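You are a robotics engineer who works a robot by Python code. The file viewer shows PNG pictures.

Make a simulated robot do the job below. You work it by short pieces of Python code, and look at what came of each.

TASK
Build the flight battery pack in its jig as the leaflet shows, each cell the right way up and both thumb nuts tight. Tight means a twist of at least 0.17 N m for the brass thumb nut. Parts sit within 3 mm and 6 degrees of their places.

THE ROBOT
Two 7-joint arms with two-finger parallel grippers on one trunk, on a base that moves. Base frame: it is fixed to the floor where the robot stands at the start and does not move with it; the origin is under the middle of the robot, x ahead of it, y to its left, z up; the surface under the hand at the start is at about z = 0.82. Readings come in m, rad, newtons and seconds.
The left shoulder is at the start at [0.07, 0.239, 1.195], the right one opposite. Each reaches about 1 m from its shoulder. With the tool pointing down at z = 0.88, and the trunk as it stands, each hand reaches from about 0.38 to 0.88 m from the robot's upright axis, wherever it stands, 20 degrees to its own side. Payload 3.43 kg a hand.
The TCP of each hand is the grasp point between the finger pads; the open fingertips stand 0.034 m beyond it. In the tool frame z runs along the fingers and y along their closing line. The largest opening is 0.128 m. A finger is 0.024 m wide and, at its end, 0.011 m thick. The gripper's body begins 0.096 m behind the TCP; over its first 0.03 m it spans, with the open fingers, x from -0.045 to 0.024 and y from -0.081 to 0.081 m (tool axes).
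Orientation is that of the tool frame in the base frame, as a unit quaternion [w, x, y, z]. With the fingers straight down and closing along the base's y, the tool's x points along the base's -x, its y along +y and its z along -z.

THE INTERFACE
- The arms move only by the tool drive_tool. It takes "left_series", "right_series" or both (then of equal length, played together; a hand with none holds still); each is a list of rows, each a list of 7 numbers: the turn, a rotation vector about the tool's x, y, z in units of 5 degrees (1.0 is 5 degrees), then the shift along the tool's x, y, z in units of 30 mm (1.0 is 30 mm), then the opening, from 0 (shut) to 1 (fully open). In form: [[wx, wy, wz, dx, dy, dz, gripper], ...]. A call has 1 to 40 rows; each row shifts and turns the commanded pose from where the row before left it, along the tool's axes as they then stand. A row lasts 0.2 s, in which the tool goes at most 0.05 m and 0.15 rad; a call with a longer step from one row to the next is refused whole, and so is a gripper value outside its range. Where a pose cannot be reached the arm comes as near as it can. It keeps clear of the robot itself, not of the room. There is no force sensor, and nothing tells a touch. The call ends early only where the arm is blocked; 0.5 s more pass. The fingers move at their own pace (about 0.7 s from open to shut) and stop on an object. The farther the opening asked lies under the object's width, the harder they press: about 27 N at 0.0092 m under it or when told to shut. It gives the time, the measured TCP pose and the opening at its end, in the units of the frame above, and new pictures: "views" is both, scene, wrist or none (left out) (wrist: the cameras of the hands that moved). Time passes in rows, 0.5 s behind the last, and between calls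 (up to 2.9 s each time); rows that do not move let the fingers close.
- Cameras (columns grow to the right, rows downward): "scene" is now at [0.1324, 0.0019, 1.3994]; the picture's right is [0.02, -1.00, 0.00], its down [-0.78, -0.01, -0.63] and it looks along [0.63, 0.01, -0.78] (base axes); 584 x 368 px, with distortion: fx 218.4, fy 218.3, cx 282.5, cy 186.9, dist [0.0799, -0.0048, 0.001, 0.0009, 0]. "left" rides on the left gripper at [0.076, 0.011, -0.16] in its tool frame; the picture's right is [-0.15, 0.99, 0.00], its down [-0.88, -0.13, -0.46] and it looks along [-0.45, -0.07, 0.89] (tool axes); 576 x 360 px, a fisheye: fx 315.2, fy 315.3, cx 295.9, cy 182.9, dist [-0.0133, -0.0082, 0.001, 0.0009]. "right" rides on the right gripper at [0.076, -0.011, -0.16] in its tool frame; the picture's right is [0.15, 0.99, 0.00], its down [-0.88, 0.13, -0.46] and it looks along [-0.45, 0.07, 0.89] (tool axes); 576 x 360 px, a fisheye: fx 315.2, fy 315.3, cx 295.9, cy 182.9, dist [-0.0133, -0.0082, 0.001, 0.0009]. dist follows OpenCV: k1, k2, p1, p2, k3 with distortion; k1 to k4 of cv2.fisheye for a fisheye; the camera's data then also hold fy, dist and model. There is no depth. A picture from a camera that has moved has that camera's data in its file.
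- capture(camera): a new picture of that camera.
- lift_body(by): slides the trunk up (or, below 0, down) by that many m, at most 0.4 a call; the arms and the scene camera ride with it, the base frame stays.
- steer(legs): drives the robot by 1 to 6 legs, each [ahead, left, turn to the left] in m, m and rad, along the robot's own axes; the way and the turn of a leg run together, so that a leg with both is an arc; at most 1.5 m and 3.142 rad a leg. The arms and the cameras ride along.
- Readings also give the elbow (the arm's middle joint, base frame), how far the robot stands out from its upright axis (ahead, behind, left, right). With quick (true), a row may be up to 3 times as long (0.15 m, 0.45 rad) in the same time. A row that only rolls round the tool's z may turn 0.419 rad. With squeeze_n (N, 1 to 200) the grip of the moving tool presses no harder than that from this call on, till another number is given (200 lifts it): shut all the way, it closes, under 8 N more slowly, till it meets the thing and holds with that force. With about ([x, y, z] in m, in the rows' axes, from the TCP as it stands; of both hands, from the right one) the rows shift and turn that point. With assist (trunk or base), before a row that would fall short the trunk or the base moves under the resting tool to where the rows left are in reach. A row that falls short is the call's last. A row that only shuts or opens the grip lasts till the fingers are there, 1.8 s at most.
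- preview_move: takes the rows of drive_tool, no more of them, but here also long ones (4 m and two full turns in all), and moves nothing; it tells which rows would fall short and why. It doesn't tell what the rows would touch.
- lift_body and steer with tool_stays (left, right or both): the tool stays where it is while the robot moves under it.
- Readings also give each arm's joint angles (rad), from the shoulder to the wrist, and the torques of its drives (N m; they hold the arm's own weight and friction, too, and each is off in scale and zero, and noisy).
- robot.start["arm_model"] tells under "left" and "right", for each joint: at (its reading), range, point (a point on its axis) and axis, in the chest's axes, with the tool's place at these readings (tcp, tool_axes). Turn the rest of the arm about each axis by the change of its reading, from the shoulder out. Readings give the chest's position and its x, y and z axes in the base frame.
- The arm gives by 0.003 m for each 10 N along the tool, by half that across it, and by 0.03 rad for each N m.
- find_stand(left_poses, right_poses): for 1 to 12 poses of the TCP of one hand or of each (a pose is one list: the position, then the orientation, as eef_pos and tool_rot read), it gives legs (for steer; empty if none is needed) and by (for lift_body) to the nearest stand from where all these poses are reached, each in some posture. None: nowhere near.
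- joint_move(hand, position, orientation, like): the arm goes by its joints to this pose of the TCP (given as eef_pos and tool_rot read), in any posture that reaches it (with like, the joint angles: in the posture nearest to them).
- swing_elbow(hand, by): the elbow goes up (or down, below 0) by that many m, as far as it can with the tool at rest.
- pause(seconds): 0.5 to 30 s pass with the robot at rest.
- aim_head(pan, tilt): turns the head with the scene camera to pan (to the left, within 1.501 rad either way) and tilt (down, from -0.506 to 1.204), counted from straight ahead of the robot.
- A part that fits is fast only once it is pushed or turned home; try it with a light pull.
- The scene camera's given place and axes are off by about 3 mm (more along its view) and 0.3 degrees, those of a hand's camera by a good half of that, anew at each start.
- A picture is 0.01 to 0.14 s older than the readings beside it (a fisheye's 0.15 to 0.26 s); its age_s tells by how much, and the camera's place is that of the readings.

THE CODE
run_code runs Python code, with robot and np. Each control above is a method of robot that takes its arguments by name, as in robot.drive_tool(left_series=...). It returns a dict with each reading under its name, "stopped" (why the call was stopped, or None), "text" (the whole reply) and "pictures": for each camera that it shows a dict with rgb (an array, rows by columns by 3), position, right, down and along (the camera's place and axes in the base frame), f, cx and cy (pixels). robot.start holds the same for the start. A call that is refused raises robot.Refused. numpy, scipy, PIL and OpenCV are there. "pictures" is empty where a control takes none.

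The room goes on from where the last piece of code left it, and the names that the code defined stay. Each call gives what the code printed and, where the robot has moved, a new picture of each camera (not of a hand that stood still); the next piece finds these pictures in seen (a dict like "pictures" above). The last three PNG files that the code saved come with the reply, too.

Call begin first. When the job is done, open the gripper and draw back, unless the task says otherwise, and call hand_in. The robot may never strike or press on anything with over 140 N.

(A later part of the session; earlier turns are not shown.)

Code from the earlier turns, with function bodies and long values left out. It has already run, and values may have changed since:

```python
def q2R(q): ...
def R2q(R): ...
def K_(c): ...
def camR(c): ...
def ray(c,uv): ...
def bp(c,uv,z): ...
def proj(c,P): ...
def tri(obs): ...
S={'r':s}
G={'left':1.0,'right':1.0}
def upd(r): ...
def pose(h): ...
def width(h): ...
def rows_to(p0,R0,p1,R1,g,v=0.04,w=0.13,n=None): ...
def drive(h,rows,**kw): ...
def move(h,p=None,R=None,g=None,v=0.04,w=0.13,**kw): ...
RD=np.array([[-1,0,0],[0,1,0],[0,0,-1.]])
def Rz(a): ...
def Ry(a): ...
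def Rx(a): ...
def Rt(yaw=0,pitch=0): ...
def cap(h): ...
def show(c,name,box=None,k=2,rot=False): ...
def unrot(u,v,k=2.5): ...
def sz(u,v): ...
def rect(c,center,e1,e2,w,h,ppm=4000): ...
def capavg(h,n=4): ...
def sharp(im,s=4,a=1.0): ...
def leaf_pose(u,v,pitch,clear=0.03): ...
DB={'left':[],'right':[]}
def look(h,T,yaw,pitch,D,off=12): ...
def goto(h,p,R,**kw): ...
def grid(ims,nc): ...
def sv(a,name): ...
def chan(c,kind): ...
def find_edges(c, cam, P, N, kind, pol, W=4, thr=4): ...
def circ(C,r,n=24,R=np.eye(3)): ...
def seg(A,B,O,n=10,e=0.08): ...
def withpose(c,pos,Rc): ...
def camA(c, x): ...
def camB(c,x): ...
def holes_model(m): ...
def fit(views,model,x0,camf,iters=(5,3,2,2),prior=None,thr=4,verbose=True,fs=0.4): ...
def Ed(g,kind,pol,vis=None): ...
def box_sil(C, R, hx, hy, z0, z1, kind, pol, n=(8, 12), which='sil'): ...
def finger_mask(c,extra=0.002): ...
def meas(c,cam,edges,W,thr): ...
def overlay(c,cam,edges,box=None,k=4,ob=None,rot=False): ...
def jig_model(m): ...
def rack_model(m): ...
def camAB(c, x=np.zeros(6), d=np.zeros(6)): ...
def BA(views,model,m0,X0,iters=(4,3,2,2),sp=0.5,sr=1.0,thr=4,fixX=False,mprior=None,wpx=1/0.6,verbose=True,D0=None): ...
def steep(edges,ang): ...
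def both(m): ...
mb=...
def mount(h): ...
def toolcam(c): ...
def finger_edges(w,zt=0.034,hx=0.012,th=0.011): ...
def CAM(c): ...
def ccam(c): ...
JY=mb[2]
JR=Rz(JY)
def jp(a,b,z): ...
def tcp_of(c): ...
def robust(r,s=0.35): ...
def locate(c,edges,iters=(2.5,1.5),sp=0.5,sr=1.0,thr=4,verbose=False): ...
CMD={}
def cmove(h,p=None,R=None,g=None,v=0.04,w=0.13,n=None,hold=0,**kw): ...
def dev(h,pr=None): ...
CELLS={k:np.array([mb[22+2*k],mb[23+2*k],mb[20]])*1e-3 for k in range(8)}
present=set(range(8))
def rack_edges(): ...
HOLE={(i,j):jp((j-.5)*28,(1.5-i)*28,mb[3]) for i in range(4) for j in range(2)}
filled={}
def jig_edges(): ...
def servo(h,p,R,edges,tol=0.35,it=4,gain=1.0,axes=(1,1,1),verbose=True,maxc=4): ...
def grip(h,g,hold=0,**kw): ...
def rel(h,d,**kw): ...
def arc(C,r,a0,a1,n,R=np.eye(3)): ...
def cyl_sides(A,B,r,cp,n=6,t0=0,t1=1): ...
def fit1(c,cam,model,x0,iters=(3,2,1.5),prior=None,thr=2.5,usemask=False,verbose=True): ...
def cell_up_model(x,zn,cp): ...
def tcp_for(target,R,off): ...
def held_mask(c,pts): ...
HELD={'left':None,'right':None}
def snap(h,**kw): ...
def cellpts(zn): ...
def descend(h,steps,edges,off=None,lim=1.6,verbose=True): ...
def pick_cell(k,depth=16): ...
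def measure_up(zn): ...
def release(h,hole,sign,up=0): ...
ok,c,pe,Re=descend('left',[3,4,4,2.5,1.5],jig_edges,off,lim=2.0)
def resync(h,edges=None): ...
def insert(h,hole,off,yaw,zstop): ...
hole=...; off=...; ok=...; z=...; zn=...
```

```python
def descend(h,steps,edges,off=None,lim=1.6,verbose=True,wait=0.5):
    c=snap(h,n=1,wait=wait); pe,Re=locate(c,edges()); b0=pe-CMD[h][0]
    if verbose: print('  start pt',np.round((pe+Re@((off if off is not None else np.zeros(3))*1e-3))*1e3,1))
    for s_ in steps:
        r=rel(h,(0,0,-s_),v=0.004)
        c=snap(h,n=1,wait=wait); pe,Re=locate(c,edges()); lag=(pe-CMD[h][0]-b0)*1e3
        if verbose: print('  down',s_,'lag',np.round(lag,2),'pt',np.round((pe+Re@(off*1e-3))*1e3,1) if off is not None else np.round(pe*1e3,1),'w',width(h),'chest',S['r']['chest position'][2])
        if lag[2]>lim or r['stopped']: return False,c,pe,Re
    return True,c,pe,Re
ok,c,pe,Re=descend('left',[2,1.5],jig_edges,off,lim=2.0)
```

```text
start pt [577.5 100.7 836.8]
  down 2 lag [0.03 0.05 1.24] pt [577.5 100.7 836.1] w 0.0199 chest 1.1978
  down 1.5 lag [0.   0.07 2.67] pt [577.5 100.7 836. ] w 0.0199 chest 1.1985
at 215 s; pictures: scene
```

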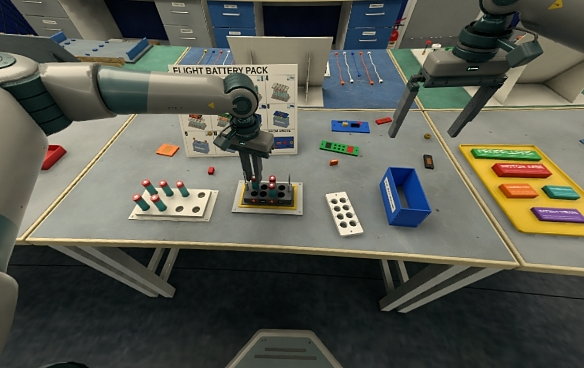

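```python
release('left',(0,1),'+',up=2.5); resync('left',jig_edges)
k,hole,yaw=5,(0,0),18
zn=pick_cell(k); off=measure_up(zn); print(off)
ok,z=insert('left',hole,off,yaw,834.5); print(ok,z)
if z<837.3:
    release('left',hole,'+'); cmove('left',[0.56,0.08,1.02],Rt(0,5)); c=resync('left',jig_edges); show(c,'a.png',(150,30,450,220),5,rot=True)
```

```text
hover err [0.42 0.12 0.71]
 cell in tool [ 0.5   0.56 17.41] w 0.0201
 fit [ 0.47 -0.04  0.26  0.25  9.94  4.2 ] n 49 / 52 med 0.12
[ 0.2644  0.1051 87.4106]
 over hole [ 0.23 -0.04  4.08]
  start pt [549.7 101.9 863.5]
  down 6.6 lag [-0.05  0.42 -0.2 ] pt [549.6 102.1 856.7] w 0.0201 chest 1.1944
  down 4 lag [-0.11 -0.04 -0.36] pt [549.5 102.2 852.5] w 0.0201 chest 1.1944
  down 6.1 lag [ 0.08 -0.22  0.36] pt [549.7 102.2 847.1] w 0.0201 chest 1.1944
  down 6.1 lag [-0.09 -0.13  0.23] pt [549.5 102.2 840.9] w 0.0201 chest 1.1944
  down 6.1 lag [-0.01 -0.06  1.55] pt [549.6 102.2 836.1] w 0.0201 chest 1.1944
True 836.1034242060605
at 252 s; pictures: scene, left, a.png
```

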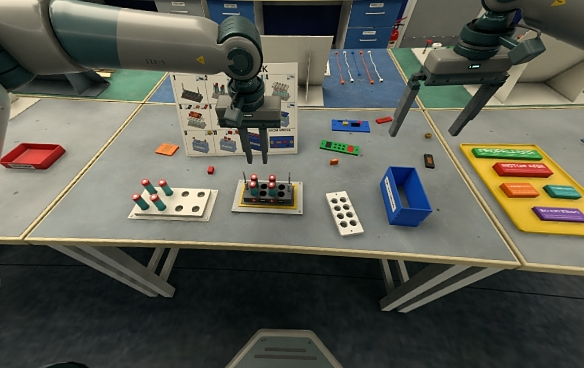

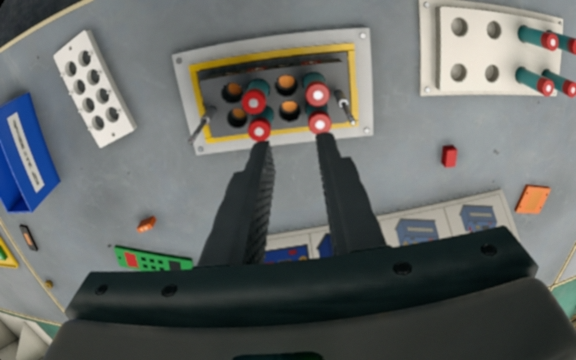

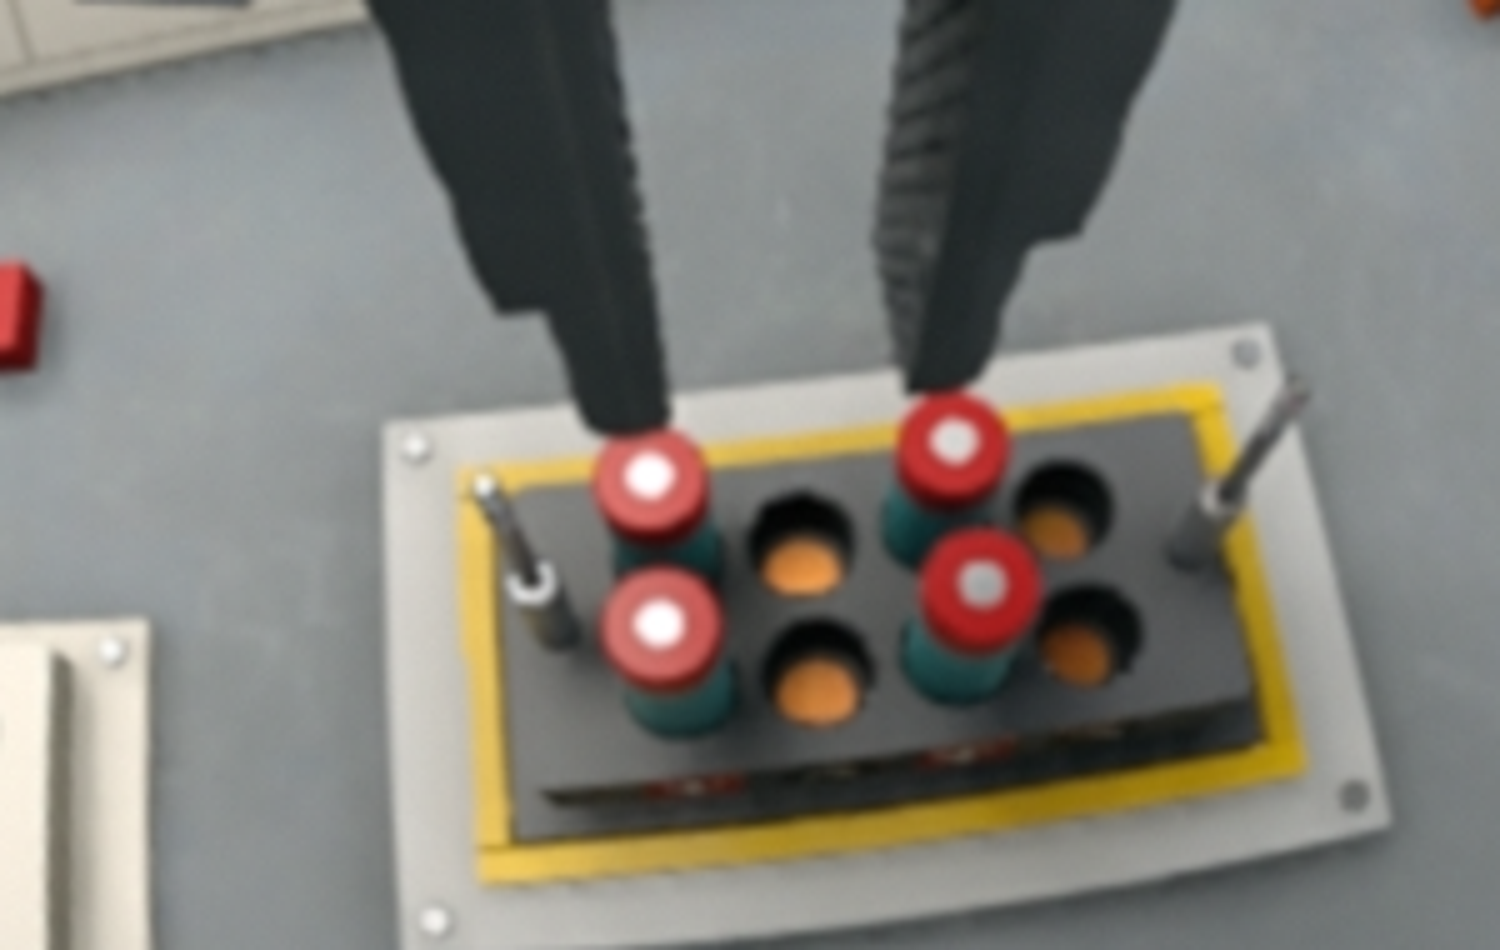

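```python
zn=pick_cell(2); 
RL=Rx(-90)@RD; RR=Rx(90)@Rt(-90,0); print(RL,RR)
PL=np.array([0.52,0.14,1.12])
def prev(h,p,R,frm=None):
    p0,R0=CMD[h] if frm is None else frm
    t=robot.preview_move(**{h+'_series':rows_to(p0,R0,np.array(p,float),R,G[h],0.06,0.15)})['text']; return t
def cgoto(h,p,R,**kw):
    t=prev(h,p,R)
    if not t.startswith('every'): print('NOT DONE',h,p,t); return False
    r=cmove(h,p,R,**kw); d=dev(h)
    if np.abs(d[0]).max()>4 or np.abs(d[1]).max()>1.5: print('  large dev',h,d)
    return not r['stopped']
print(prev('left',PL,RL))
resync('right')
cgoto('right',[0.55,-0.2,1.1],Rt(-90,0),g=40/128)
print(prev('right',[0.52,-0.05,1.12],RR))
```

```text
hover err [-0.21  0.26 -0.28]
 cell in tool [ 0.33 -0.31 17.9 ] w 0.0197
[[-1.  0.  0.]
 [ 0.  0. -1.]
 [ 0. -1. -0.]] [[-0.  1.  0.]
 [ 0.  0.  1.]
 [ 1.  0. -0.]]
every row is in reach
every row is in reach
at 268 s; pictures: scene, right, left
```

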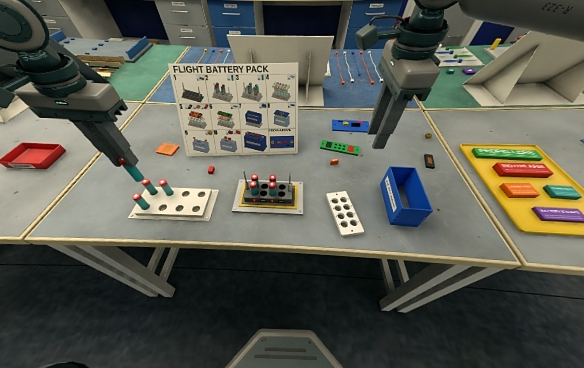

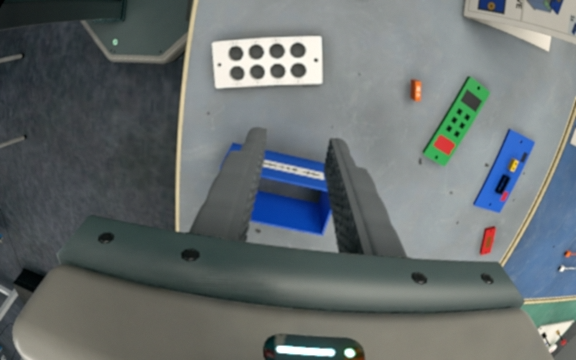

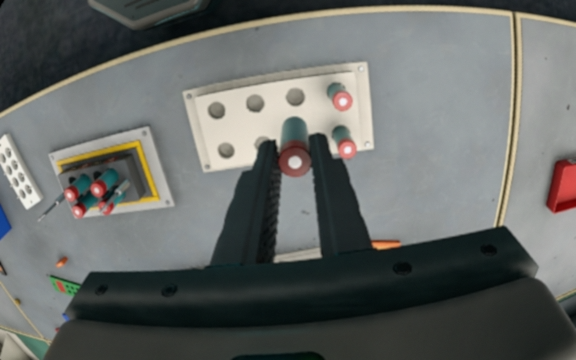

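```python
offL=measure_up(zn)
cgoto('left',PL,RL)
cl=snap('left',n=1); pl,Rl=tcp_of(cl); endL=pl+Rl@(offL*1e-3); print(endL,dev('left',(pl,Rl)))
cgoto('right',endL-RR@np.array([0,0,0.034+0.06]),RR)
cgoto('right',endL-RR@np.array([0,0,0.034+0.02]),RR,v=0.015)
cr=snap('right'); cl=snap('left'); print(S['r']['text'])
show(cr,'a.png',(200,60,400,240),6); show(cl,'b.png',(200,40,400,220),6)
print((endL-tcp_of(cr)[0])@tcp_of(cr)[1])
```

```text
fit [ 0.27  0.07  0.2  -0.16  9.92  4.19] n 46 / 52 med 0.1
[0.5197 0.0529 1.1197] (array([-0.29,  0.79, -0.14]), array([ 0.16, -0.38,  0.12]))
clock: 278.8
left_eef_pos: [0.5201, 0.1416, 1.1194]
left_tool_rot: [0.003, 0.001, 0.708, -0.706]
left_gripper_width: 0.0197
left_joint angles: [0.965, 1.077, -0.997, 2.011, -0.393, 0.744, -2.943]
left_joint torques: [16.15, 7.4, 9.3, 3.64, 0.83, -0.38, 0.1]
left_elbow: [0.269, 0.6043, 1.0835]
right_eef_pos: [0.5219, -0.0017, 1.1182]
right_tool_rot: [-0.501, 0.503, 0.497, 0.499]
right_gripper_width: 0.0402
right_joint angles: [0.991, 0.778, -1.018, 2.075, -0.864, 0.515, -0.942]
right_joint torques: [21.63, 7.6, 7.99, 1.52, 0.27, -0.38, 0.18]
right_elbow: [0.3531, -0.5201, 1.0339]
trunk travel left (down, up): [-0.675, 0.265]
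robot x, y, heading: [-0.0009, -0.003, -0.004]
stands out: [0.585, 0.299, 0.688, 0.602]
chest position: [0.0042, -0.0001, 1.1962]
chest axes: [[1.0, 0.0, -0.0036], [0.0, 1.0, -0.0005], [0.0036, 0.0005, 1.0]]
head pan, tilt: [0.019, 0.887]
[ 0.0016 -0.0016  0.0548]
at 279 s; pictures: scene, right, left, a.png, b.png
```

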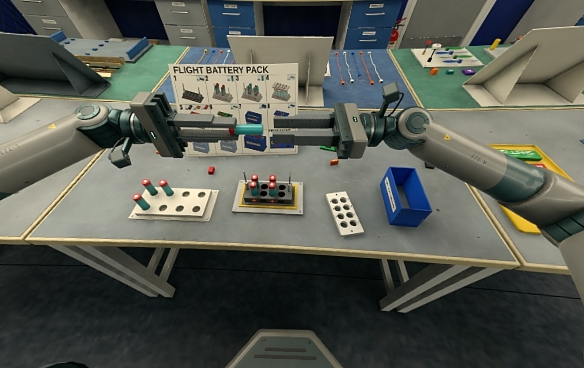

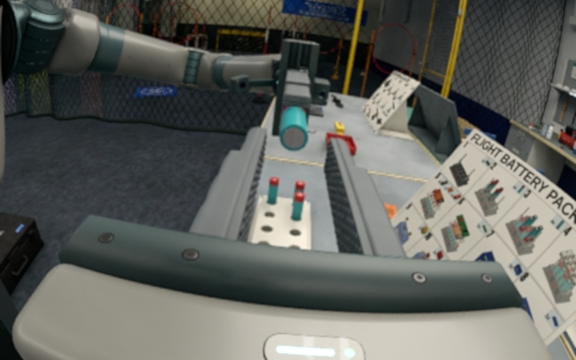

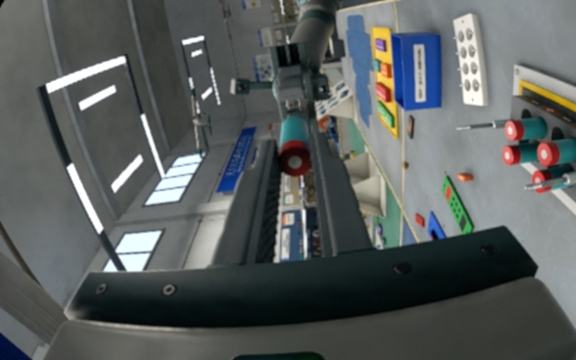

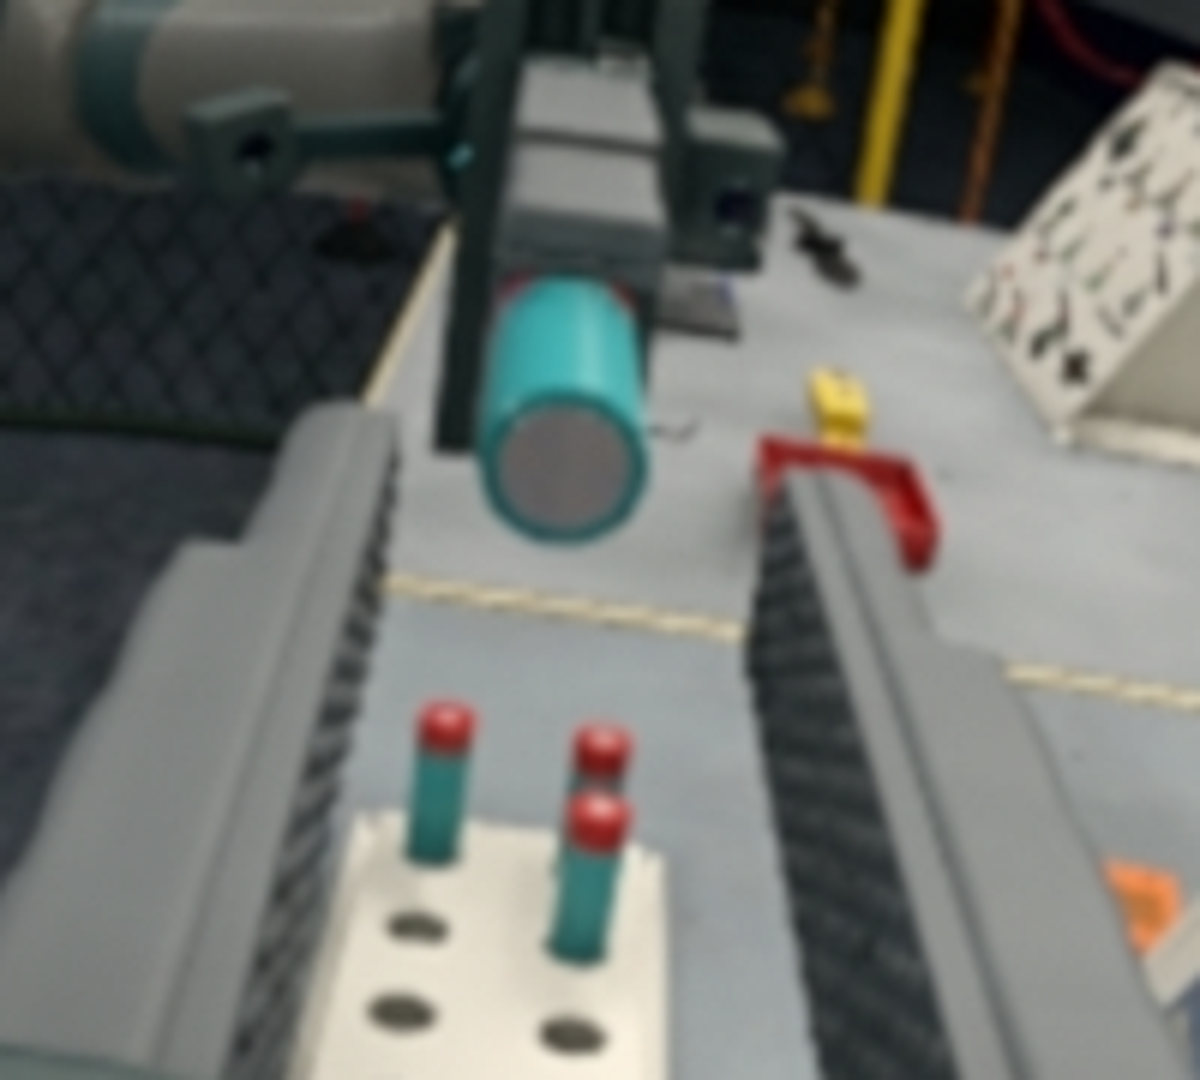

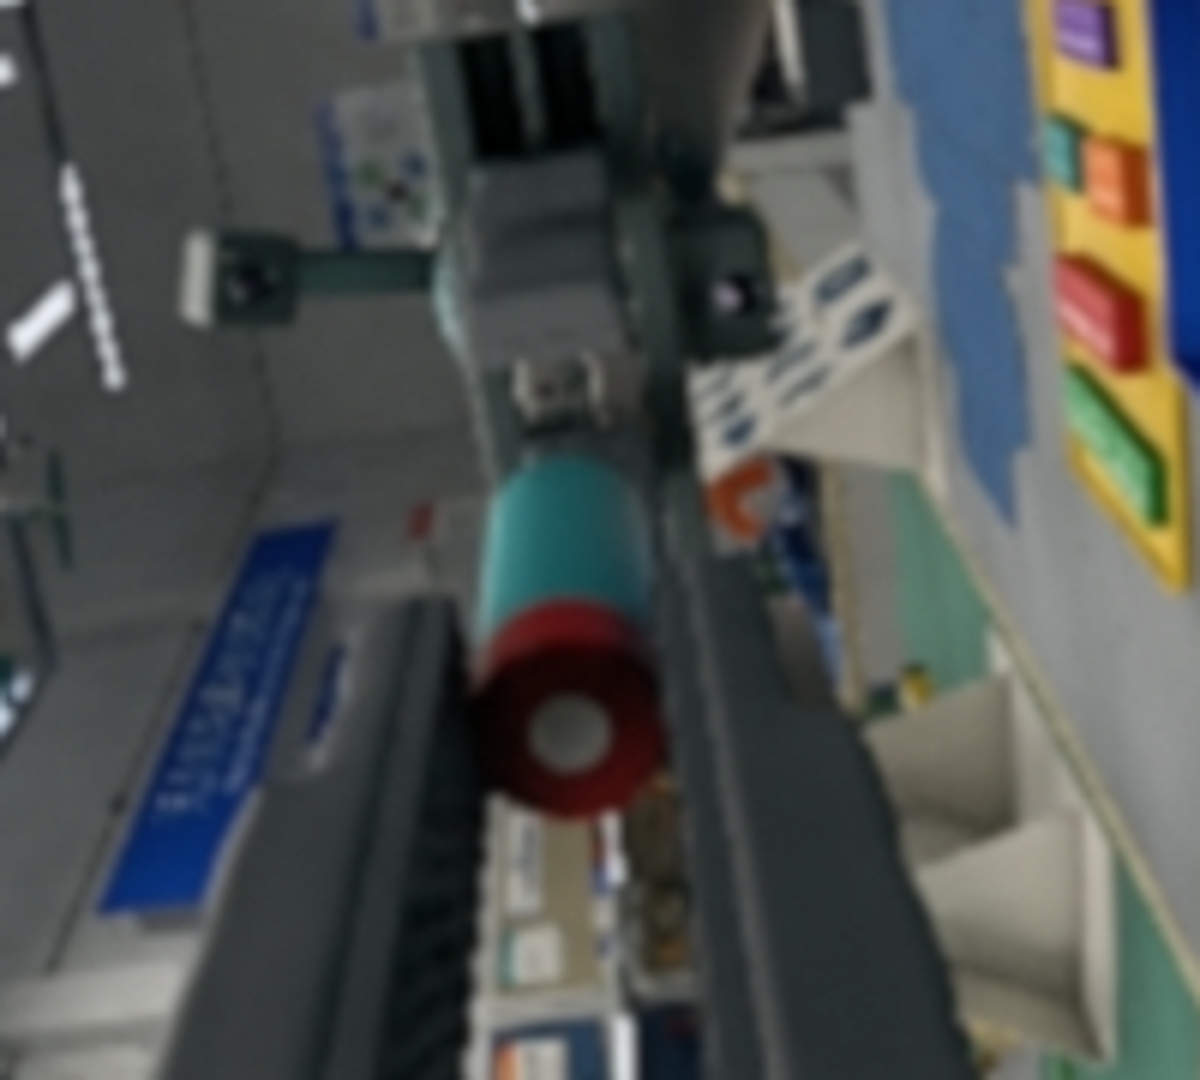

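```python
def end_model(x,z): return [Ed(circ(np.array([x[0],x[1],z])*1e-3,x[2]*1e-3,24),'teal',1)]
def see_end(n=1):
    cr=snap('right',n=n); cl=snap('left',n=1,wait=0); pl,Rl=tcp_of(cl); pr,Rr=tcp_of(cr)
    t=(pl+Rl@(offL*1e-3)-pr)@Rr*1e3
    x,ob=fit1(cr,toolcam(cr),lambda x:end_model(x,t[2]),[t[0],t[1],8.2],iters=(3,2,1.5),verbose=False)
    print(' by readings',np.round(t,2),'by camera',np.round(x,2),ob[2].sum(),'axis',np.round(np.degrees((-Rl[:,2]@Rr)[:2]),2))
    return np.array([x[0],x[1],t[2]]),cr,ob,x
def toolrel(h,d,**kw): return cmove(h,CMD[h][0]+CMD[h][1]@(np.array(d)*1e-3),**kw)
e,cr,ob,x=see_end()
toolrel('right',(e[0],e[1],e[2]-21),v=0.01)
e,cr,ob,x=see_end()
if np.abs(e-[0,0,21]).max()>0.7:
    toolrel('right',(e[0],e[1],e[2]-21),v=0.01); e,cr,ob,x=see_end()
sv(overlay(cr,toolcam(cr),end_model(x,e[2]),k=8,ob=ob,box=(230,90,360,200)),'a.png')
```

```text
by readings [ 1.29 -1.79 55.1 ] by camera [ 0.83 -1.71  7.82] 24 axis [ 0.23 -0.31]
 by readings [-0.84  0.54 21.56] by camera [-0.9   0.18  7.97] 24 axis [ 0.27 -0.33]
 by readings [ 1.13 -0.58 20.82] by camera [ 0.06 -0.29  7.95] 24 axis [ 0.28 -0.29]
at 282 s; pictures: scene, right, a.png
```

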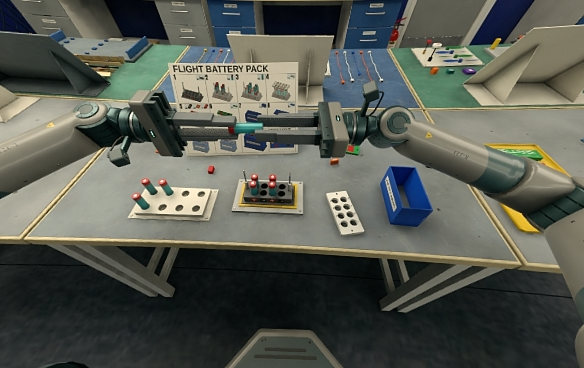

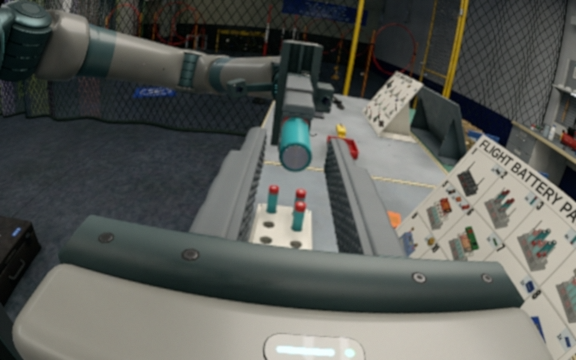

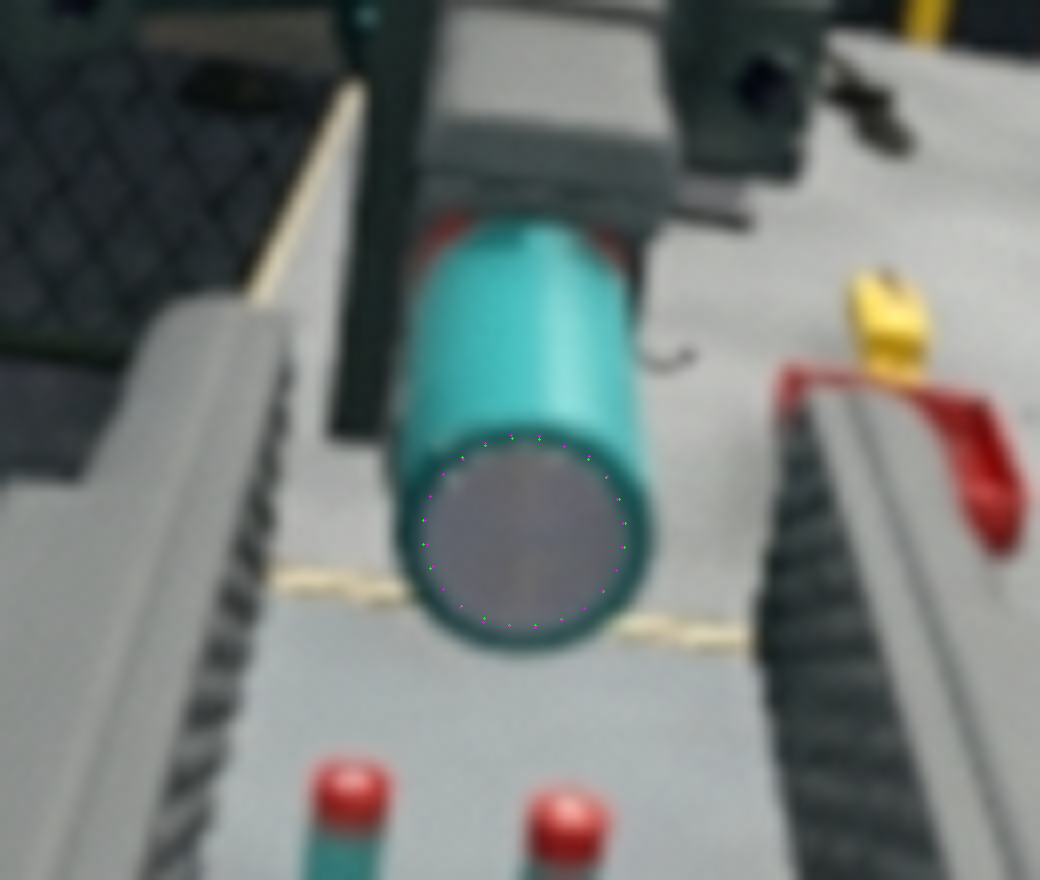

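```python
def take_over():
    w=grip('right',0,hold=3); print('right w',w); assert 0.018<w<0.022
    e,cr,ob,x=see_end()
    grip('left',36/128,hold=2); HELD['left']=None
    toolrel('left',(0,0,-30),v=0.01); toolrel('left',(0,0,-70),v=0.035)
    return e
e2=take_over(); znR=(e[2]+e2[2])/2; HELD['right']=cellpts(znR)
cgoto('left',[0.54,0.40,1.08],Rt(JY,0))
cgoto('right',[0.63,-0.1,1.06],Rt(-90,0),v=0.03,w=0.1)
cr=snap('right'); print(width('right'))
def cell_dn_model(x,zn):
    A=np.array([x[0],x[1],zn])*1e-3;B=np.array([x[2],x[3],zn+69.5])*1e-3
    return [Ed(circ(A,x[4]*1e-3,24),'teal',1),Ed(arc(B,0.0102,-65,65,14),'red',-1)]
x,ob=fit1(cr,toolcam(cr),lambda x:cell_dn_model(x,znR),[0,0,0,0,8])
sv(overlay(cr,toolcam(cr),cell_dn_model(x,znR),k=10,ob=ob,box=(250,100,340,190)),'a.png')
```

```text
right w 0.0197
 by readings [ 0.36 -0.88 20.65] by camera [0.17 0.11 8.08] 24 axis [ 0.25 -0.25]
0.0197
 fit [-0.36  0.17 -0.1  -0.18  8.05] n 38 / 38 med 0.15
at 295 s; pictures: scene, right, left, a.png
```

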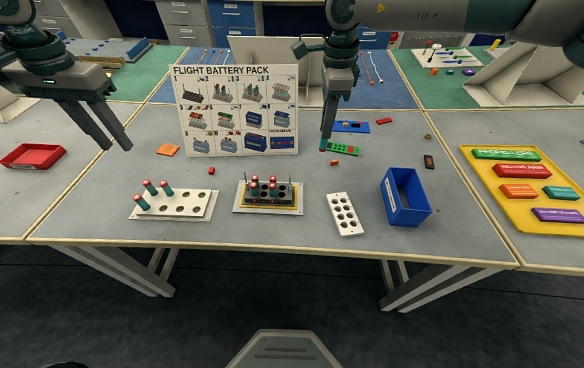

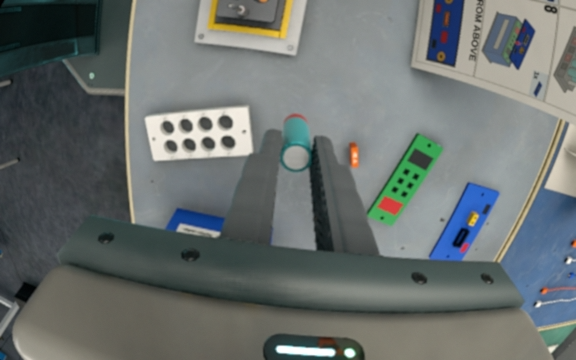

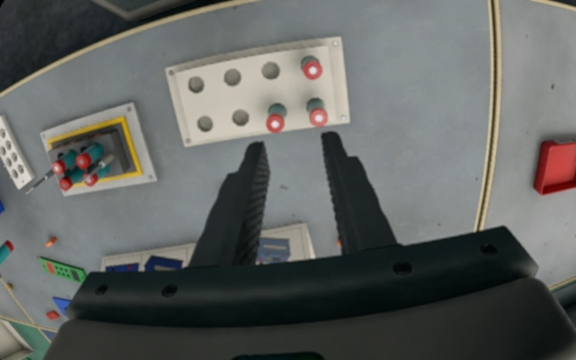

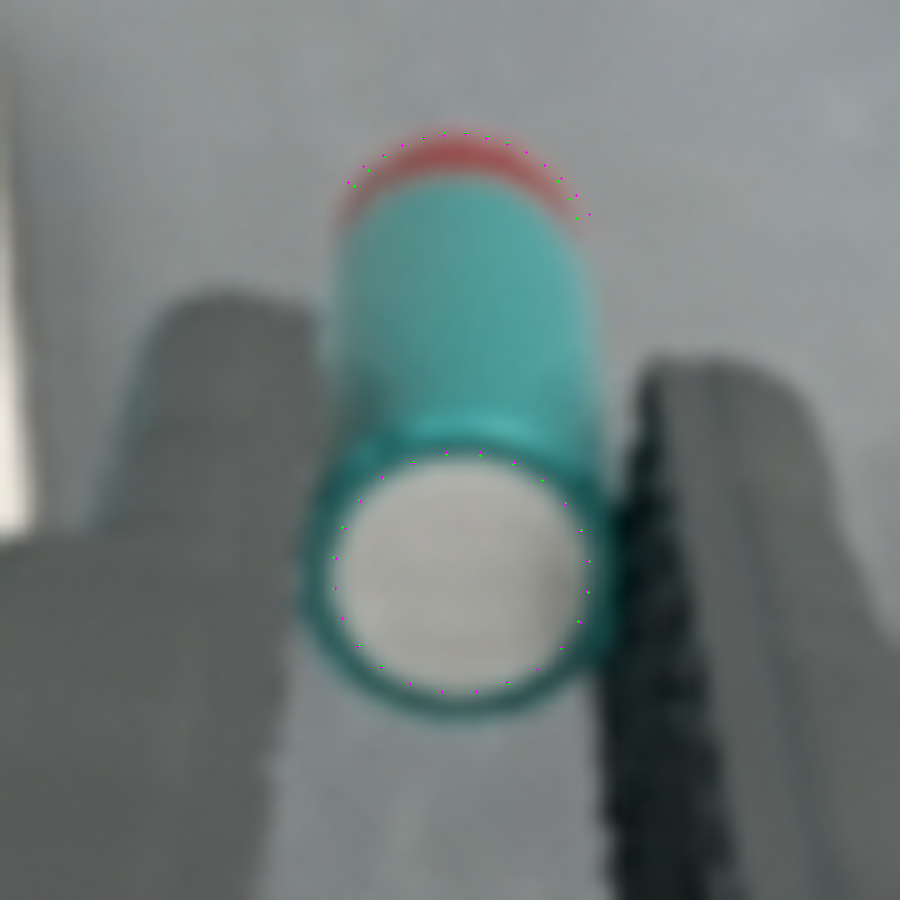

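```python
OCC=[]   # world point clouds that hide the jig's edges
def cylpts(C,r,z0,z1): return np.array([[C[0]+r*np.cos(a),C[1]+r*np.sin(a),z] for a in np.arange(0,6.28,0.4) for z in(z0,z1)])
def occluders():
    o=[cylpts(HOLE[k],0.012,0.859,0.906) for k in filled]+[cylpts(jp(0,b,0),0.0055,0.859,0.945) for b in(66,-66)]
    o.append(np.array([jp(a,b,z) for a in(-35,35) for b in(-78,78) for z in(858,860)]))
    return o
def occ_vis(edges,occ):
    # hide edge points behind the given convex bodies
    from scipy.spatial import ConvexHull
    H=[ConvexHull(o).equations for o in occ]
    for e in edges:
        v0=e['vis'];P=e['P']
        def vis(cp,v0=v0,P=P):
            ok=np.ones(len(P),bool)&(v0(cp) if v0 else True); d=cp-P
            for Q in H:
                a=d@Q[:,:3].T; b=-(P@Q[:,:3].T+Q[:,3])
                with np.errstate(divide='ignore',invalid='ignore'): t=b/a
                t0=np.where(a<0,t,-np.inf).max(1); t1=np.where(a>0,t,np.inf).min(1)
                ok&=~((np.maximum(t0,0.004)<np.minimum(t1,1)))
            return ok
        e['vis']=vis
    return edges
def jig_edges():
    e=jig_model(mb[:14]); o=occluders()
    return steep(occ_vis([e[2*i+j] for i in range(4) for j in range(2) if (i,j) not in filled],o[:-1])+occ_vis(e[8:],o),50)
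def measure_dn(zn):
    cr=snap('right'); x,ob=fit1(cr,toolcam(cr),lambda x:cell_dn_model(x,zn),[0,0,0,0,8])
    return np.array([x[2],(x[1]+x[3])/2,zn+70])
offR=np.array([x[2],(x[1]+x[3])/2,znR+70])
ok,z=insert('right',(1,1),offR,-90,834.5); print(ok,z)
c=DB['right'][-1]; sv(overlay(c,CAM(c),jig_edges(),k=4,ob=c['ob']),'a.png')
```

```text
over hole [0.18 0.55 4.2 ]
  start pt [576.5  73.4 863.6]
  down 6.7 lag [ 0.11 -0.4  -0.41] pt [576.7  73.1 856.5] w 0.0197 chest 1.201
  down 4 lag [-0.25 -0.29 -0.57] pt [576.3  73.2 852.3] w 0.0197 chest 1.201
  down 6.1 lag [-0.09 -0.43  0.07] pt [576.4  73.1 846.8] w 0.0197 chest 1.201
  down 6.1 lag [ 0.16 -0.42  0.05] pt [576.7  73.1 840.7] w 0.0197 chest 1.201
  down 6.1 lag [ 0.02 -0.39  1.32] pt [576.6  73.1 835.9] w 0.0197 chest 1.201
True 835.8864812260526
at 308 s; pictures: scene, right, a.png
```

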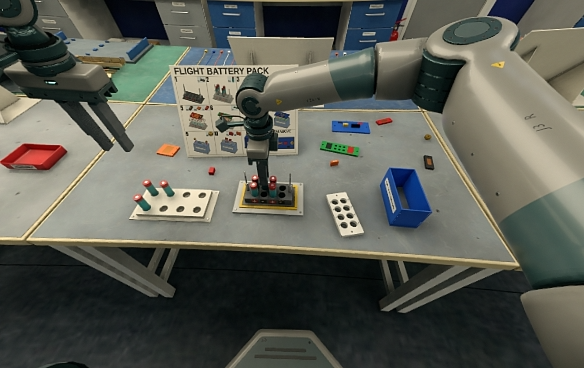

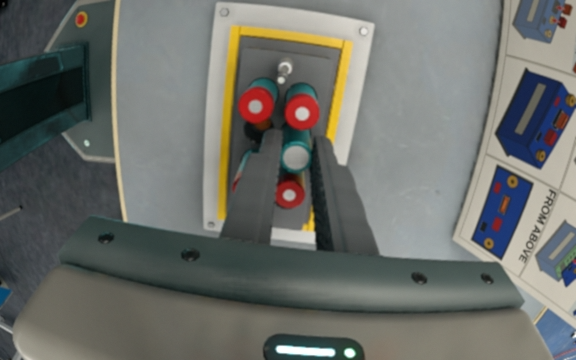

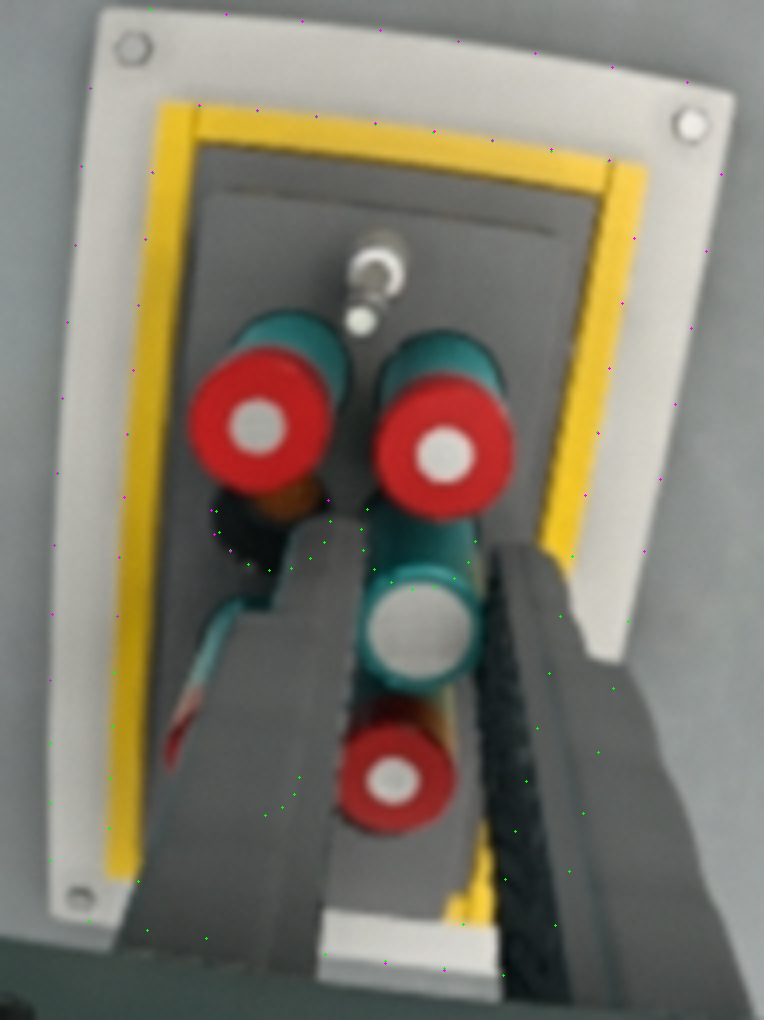

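```python
release('right',(1,1),'-',up=1)
def flip_cell(k,depth=13):
    global offL
    cgoto('right',np.r_[CMD['right'][0][:2],1.08],CMD['right'][1])
    assert cgoto('right',[0.55,-0.2,1.1],Rt(-90,0),g=40/128)
    resync('left',lambda:rack_edges()+jig_edges())
    zn=pick_cell(k); offL=measure_up(zn)
    assert cgoto('left',PL,RL)
    cl=snap('left',n=1); pl,Rl=tcp_of(cl); endL=pl+Rl@(offL*1e-3)
    resync('right')
    assert cgoto('right',endL-RR@np.array([0,0,0.034+0.06]),RR)
    assert cgoto('right',endL-RR@np.array([0,0,0.034+0.02]),RR,v=0.015)
    zt=34-depth
    e,cr,ob,x=see_end(); assert ob[2].sum()>18 and np.abs(e[:2]).max()<4
    for i in range(3):
        toolrel('right',(e[0],e[1],e[2]-zt),v=0.01); e,cr,ob,x=see_end()
        if np.abs(e-[0,0,zt]).max()<0.8: break
    assert np.abs(e-[0,0,zt]).max()<1.5
    e2=take_over(); znR=(e[2]+e2[2])/2; HELD['right']=cellpts(znR)
    cgoto('left',[0.54,0.40,1.08],Rt(JY,0))
    assert cgoto('right',[0.63,-0.1,1.06],Rt(-90,0),v=0.03,w=0.1)
    return measure_dn(znR)
offR=flip_cell(3); print(offR)
ok,z=insert('right',(3,1),offR,-90,834.5); print(ok,z)
```

```text
hover err [-0.09  0.12  0.  ]
 cell in tool [-0.75 -0.37 17.76] w 0.0198
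 fit [-0.61  0.06 -0.67  0.16  9.94  4.23] n 50 / 52 med 0.08
 by readings [ 0.14  0.25 53.55] by camera [0.46 1.28 7.73] 24 axis [0.06 0.42]
 by readings [ 0.4  -0.42 20.16] by camera [ 0.75 -0.31  7.82] 24 axis [-0.02  0.51]
 by readings [-1.06 -0.12 21.67] by camera [-0.48  0.01  7.84] 24 axis [0.05 0.63]
right w 0.0197
 by readings [-1.09  0.69 21.99] by camera [-0.18 -0.06  7.9 ] 24 axis [0.04 0.48]
 fit [-0.4  -0.02 -0.04  1.22  7.95] n 38 / 38 med 0.16
[-0.0366  0.6019 91.8307]
 over hole [-0.04 -0.12  4.23]
  start pt [574.6  16.9 863.6]
  down 6.7 lag [0.03 0.12 0.11] pt [574.4  17.3 857. ] w 0.0196 chest 1.1899
  down 4 lag [ 0.01  0.55 -0.45] pt [574.4  17.6 852.5] w 0.0196 chest 1.1885
  down 6.1 lag [0.06 0.51 0.05] pt [574.6  17.5 846.9] w 0.0196 chest 1.1885
  down 6.1 lag [-0.51  0.05 -0.08] pt [574.2  17.  840.6] w 0.0196 chest 1.1885
  down 6.1 lag [-0.17  0.4   2.32] pt [574.4  17.2 837. ] w 0.0196 chest 1.1886
True 836.9543378150883
at 366 s; pictures: scene, right
```

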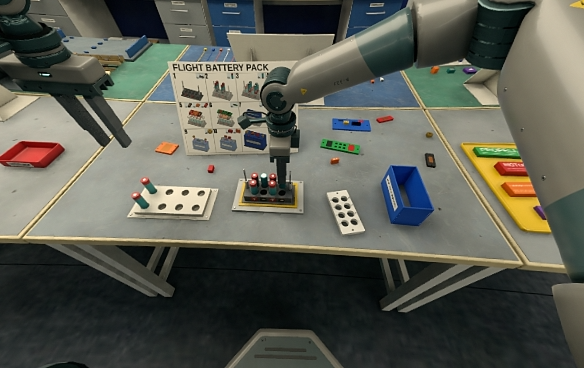

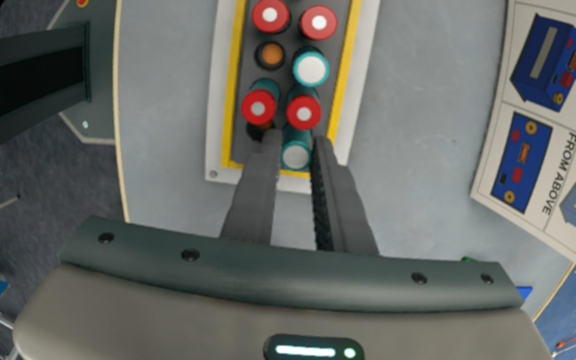

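```python
release('right',(3,1),'-',up=2)
offR=flip_cell(0,depth=11); print(offR)
zs=907.8-(offR[2]-34); print('stop at',zs)
ok,z=insert('right',(1,0),offR,-90,zs); print(ok,z)
```

```text
hover err [-0.43 -0.23 -1.07]
 cell in tool [ 0.41  0.29 18.7 ] w 0.0199
 fit [-0.07  0.01 -0.16  0.11  9.95  4.26] n 47 / 52 med 0.11
 by readings [ 0.72 -0.99 55.02] by camera [-0.44 -1.35  7.82] 24 axis [ 0.21 -0.09]
 by readings [ 1.33 -0.07 23.06] by camera [0.32 0.22 7.87] 24 axis [ 0.19 -0.1 ]
right w 0.02
 by readings [ 1.34  0.29 22.72] by camera [0.6  0.1  7.93] 24 axis [ 0.2  -0.02]
 fit [0.39 0.09 1.24 0.02 8.03] n 37 / 38 med 0.11
[ 1.2402  0.0564 92.8872]
stop at 848.9127564442659
 over hole [-0.04  0.21  4.17]
  start pt [548.6  74.1 863.3]
  down 6.7 lag [ 0.33 -0.06  0.41] pt [548.8  74.1 857.1] w 0.02 chest 1.1978
  down 4 lag [ 0.31 -0.01  0.4 ] pt [548.8  74.2 853.1] w 0.02 chest 1.1978
  down 3.9 lag [ 0.31 -0.05  0.27] pt [548.9  74.2 849. ] w 0.02 chest 1.1978
True 849.0173924082793
at 420 s; pictures: scene, right
```

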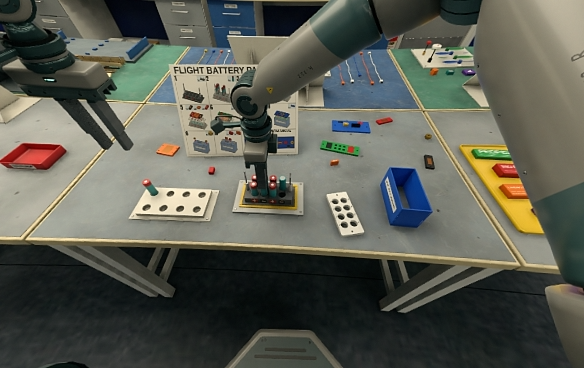

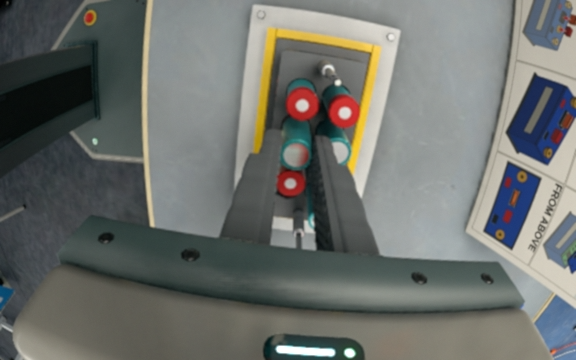

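```python
grip('right',24/128,hold=2); HELD['right']=None
c=snap('right'); show(c,'a.png',(220,40,380,220),6)
release('right',(1,0),'-')
c=resync('right',jig_edges); show(c,'b.png',(200,0,400,200),6)
```

```text
at 424 s; pictures: scene, right, a.png, b.png
```

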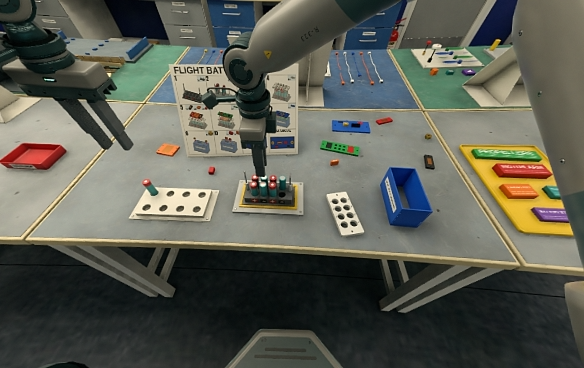

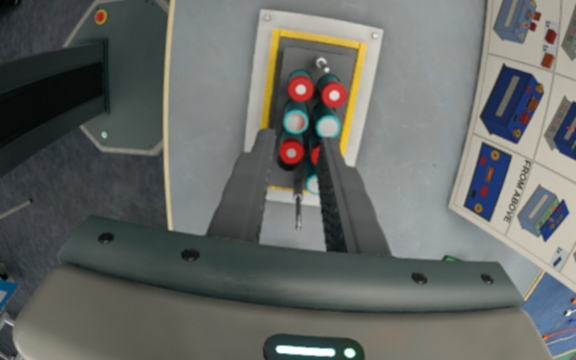

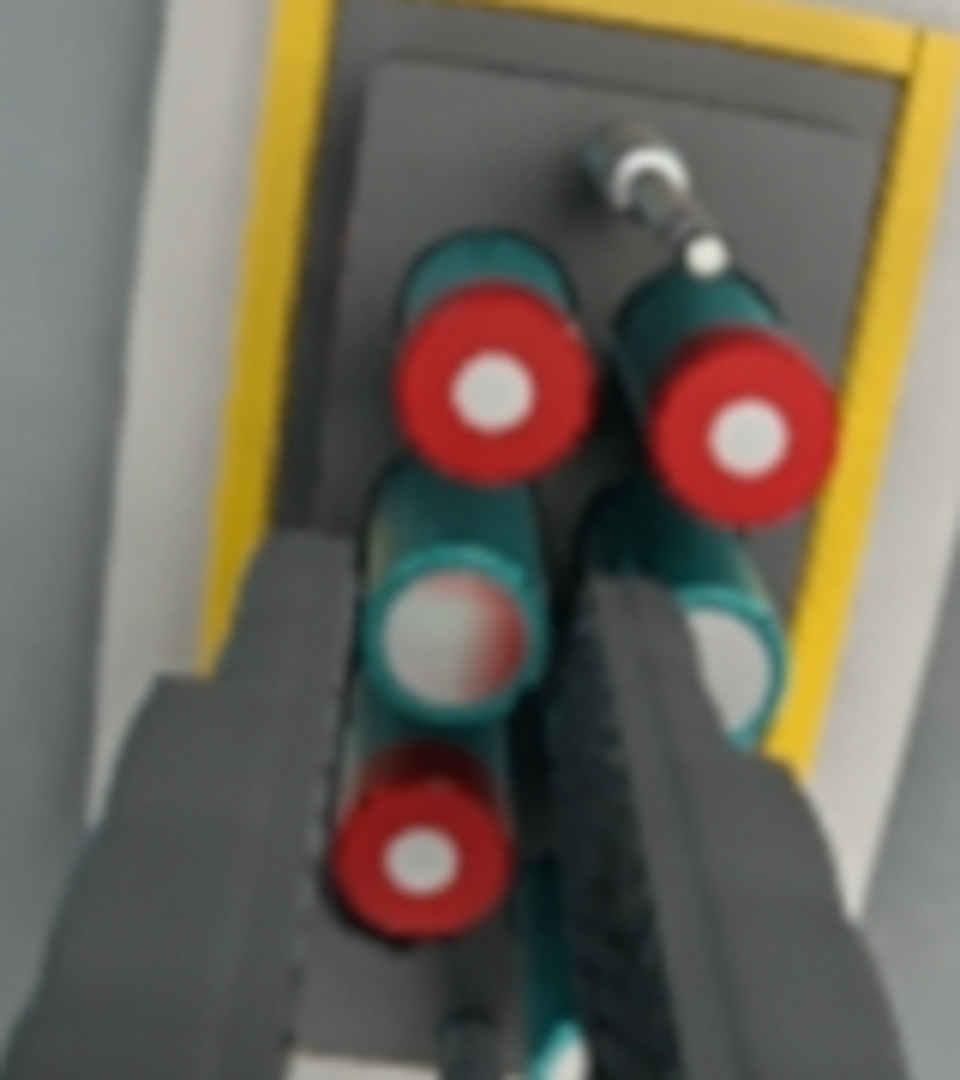

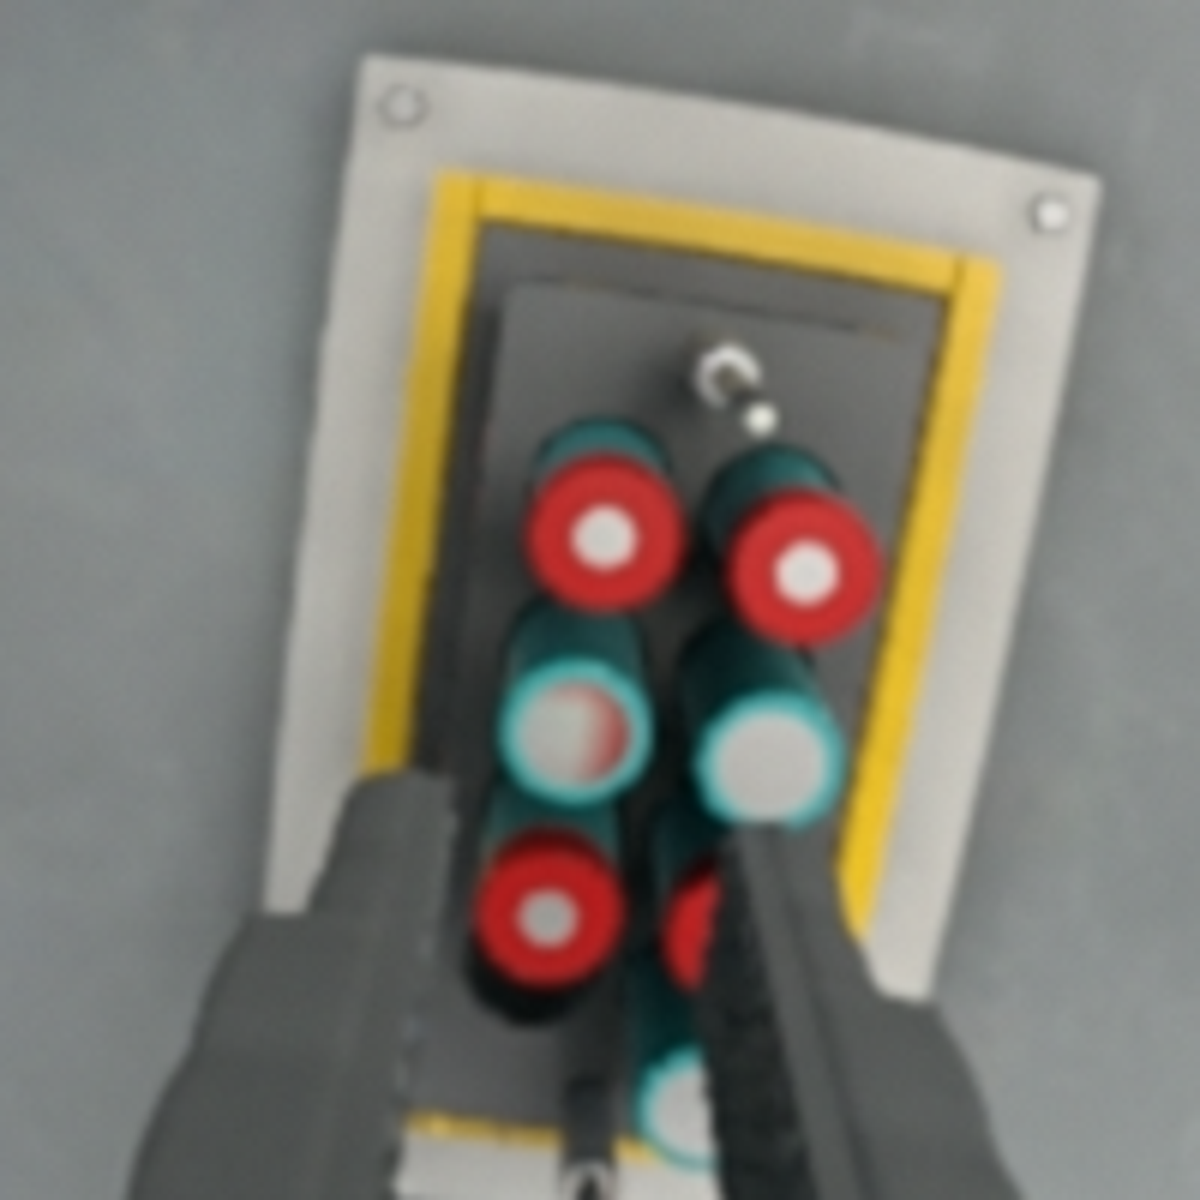

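```python
offR=flip_cell(1,depth=11); print(offR)
zs=907.8-(offR[2]-34); print('stop at',zs)
ok,z=insert('right',(3,0),offR,-90,zs); print(ok,z)
if ok and z<852:
    grip('right',24/128,hold=2); release('right',(3,0),'-')
    resync('right',jig_edges)
    VC=[]
    for yaw,pitch,D in [(-90,0,0.28),(-45,15,0.28),(0,25,0.28),(0,-10,0.28)]:
        p,R=look('right',jp(0,0,900),yaw,pitch,D)
        if cgoto('right',p,R,g=1.0): c=snap('right'); locate(c,jig_edges()); VC.append(c)
    sv(grid([rect(ccam(c),jp(0,0,905.8),-JR[:,1],-JR[:,0],0.2,0.11,4000) for c in VC],2),'a.png')
```

```text
hover err [-0.2  -0.16 -0.98]
 cell in tool [ 0.13 -0.44 18.31] w 0.02
 fit [ 0.12  0.07 -0.14 -0.17  9.96  4.23] n 48 / 52 med 0.14
 by readings [-0.05 -1.98 55.07] by camera [ 0.16 -1.94  7.84] 24 axis [ 0.41 -0.  ]
 by readings [-0.37  0.81 22.48] by camera [0.03 0.53 7.84] 24 axis [ 0.33 -0.03]
right w 0.0198
 by readings [-0.98  0.99 22.82] by camera [-0.23  0.13  8.07] 23 axis [ 0.36 -0.02]
 fit [-0.43  0.09  0.11  0.63  8.  ] n 38 / 38 med 0.14
[ 0.1055  0.3605 92.6474]
stop at 849.1526266770517
 over hole [-0.33  0.07  3.8 ]
  start pt [546.2  18.  863.1]
  down 6.3 lag [-0.04  0.21  0.46] pt [546.3  18.1 857.3] w 0.0198 chest 1.1927
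  down 4 lag [0.13 0.16 0.54] pt [546.4  18.2 853.4] w 0.0198 chest 1.1928
  down 3.7 lag [ 0.11 -0.8   0.97] pt [546.5  17.3 850.1] w 0.0198 chest 1.1928
True 850.0991790681314
at 485 s; pictures: scene, right, a.png
```

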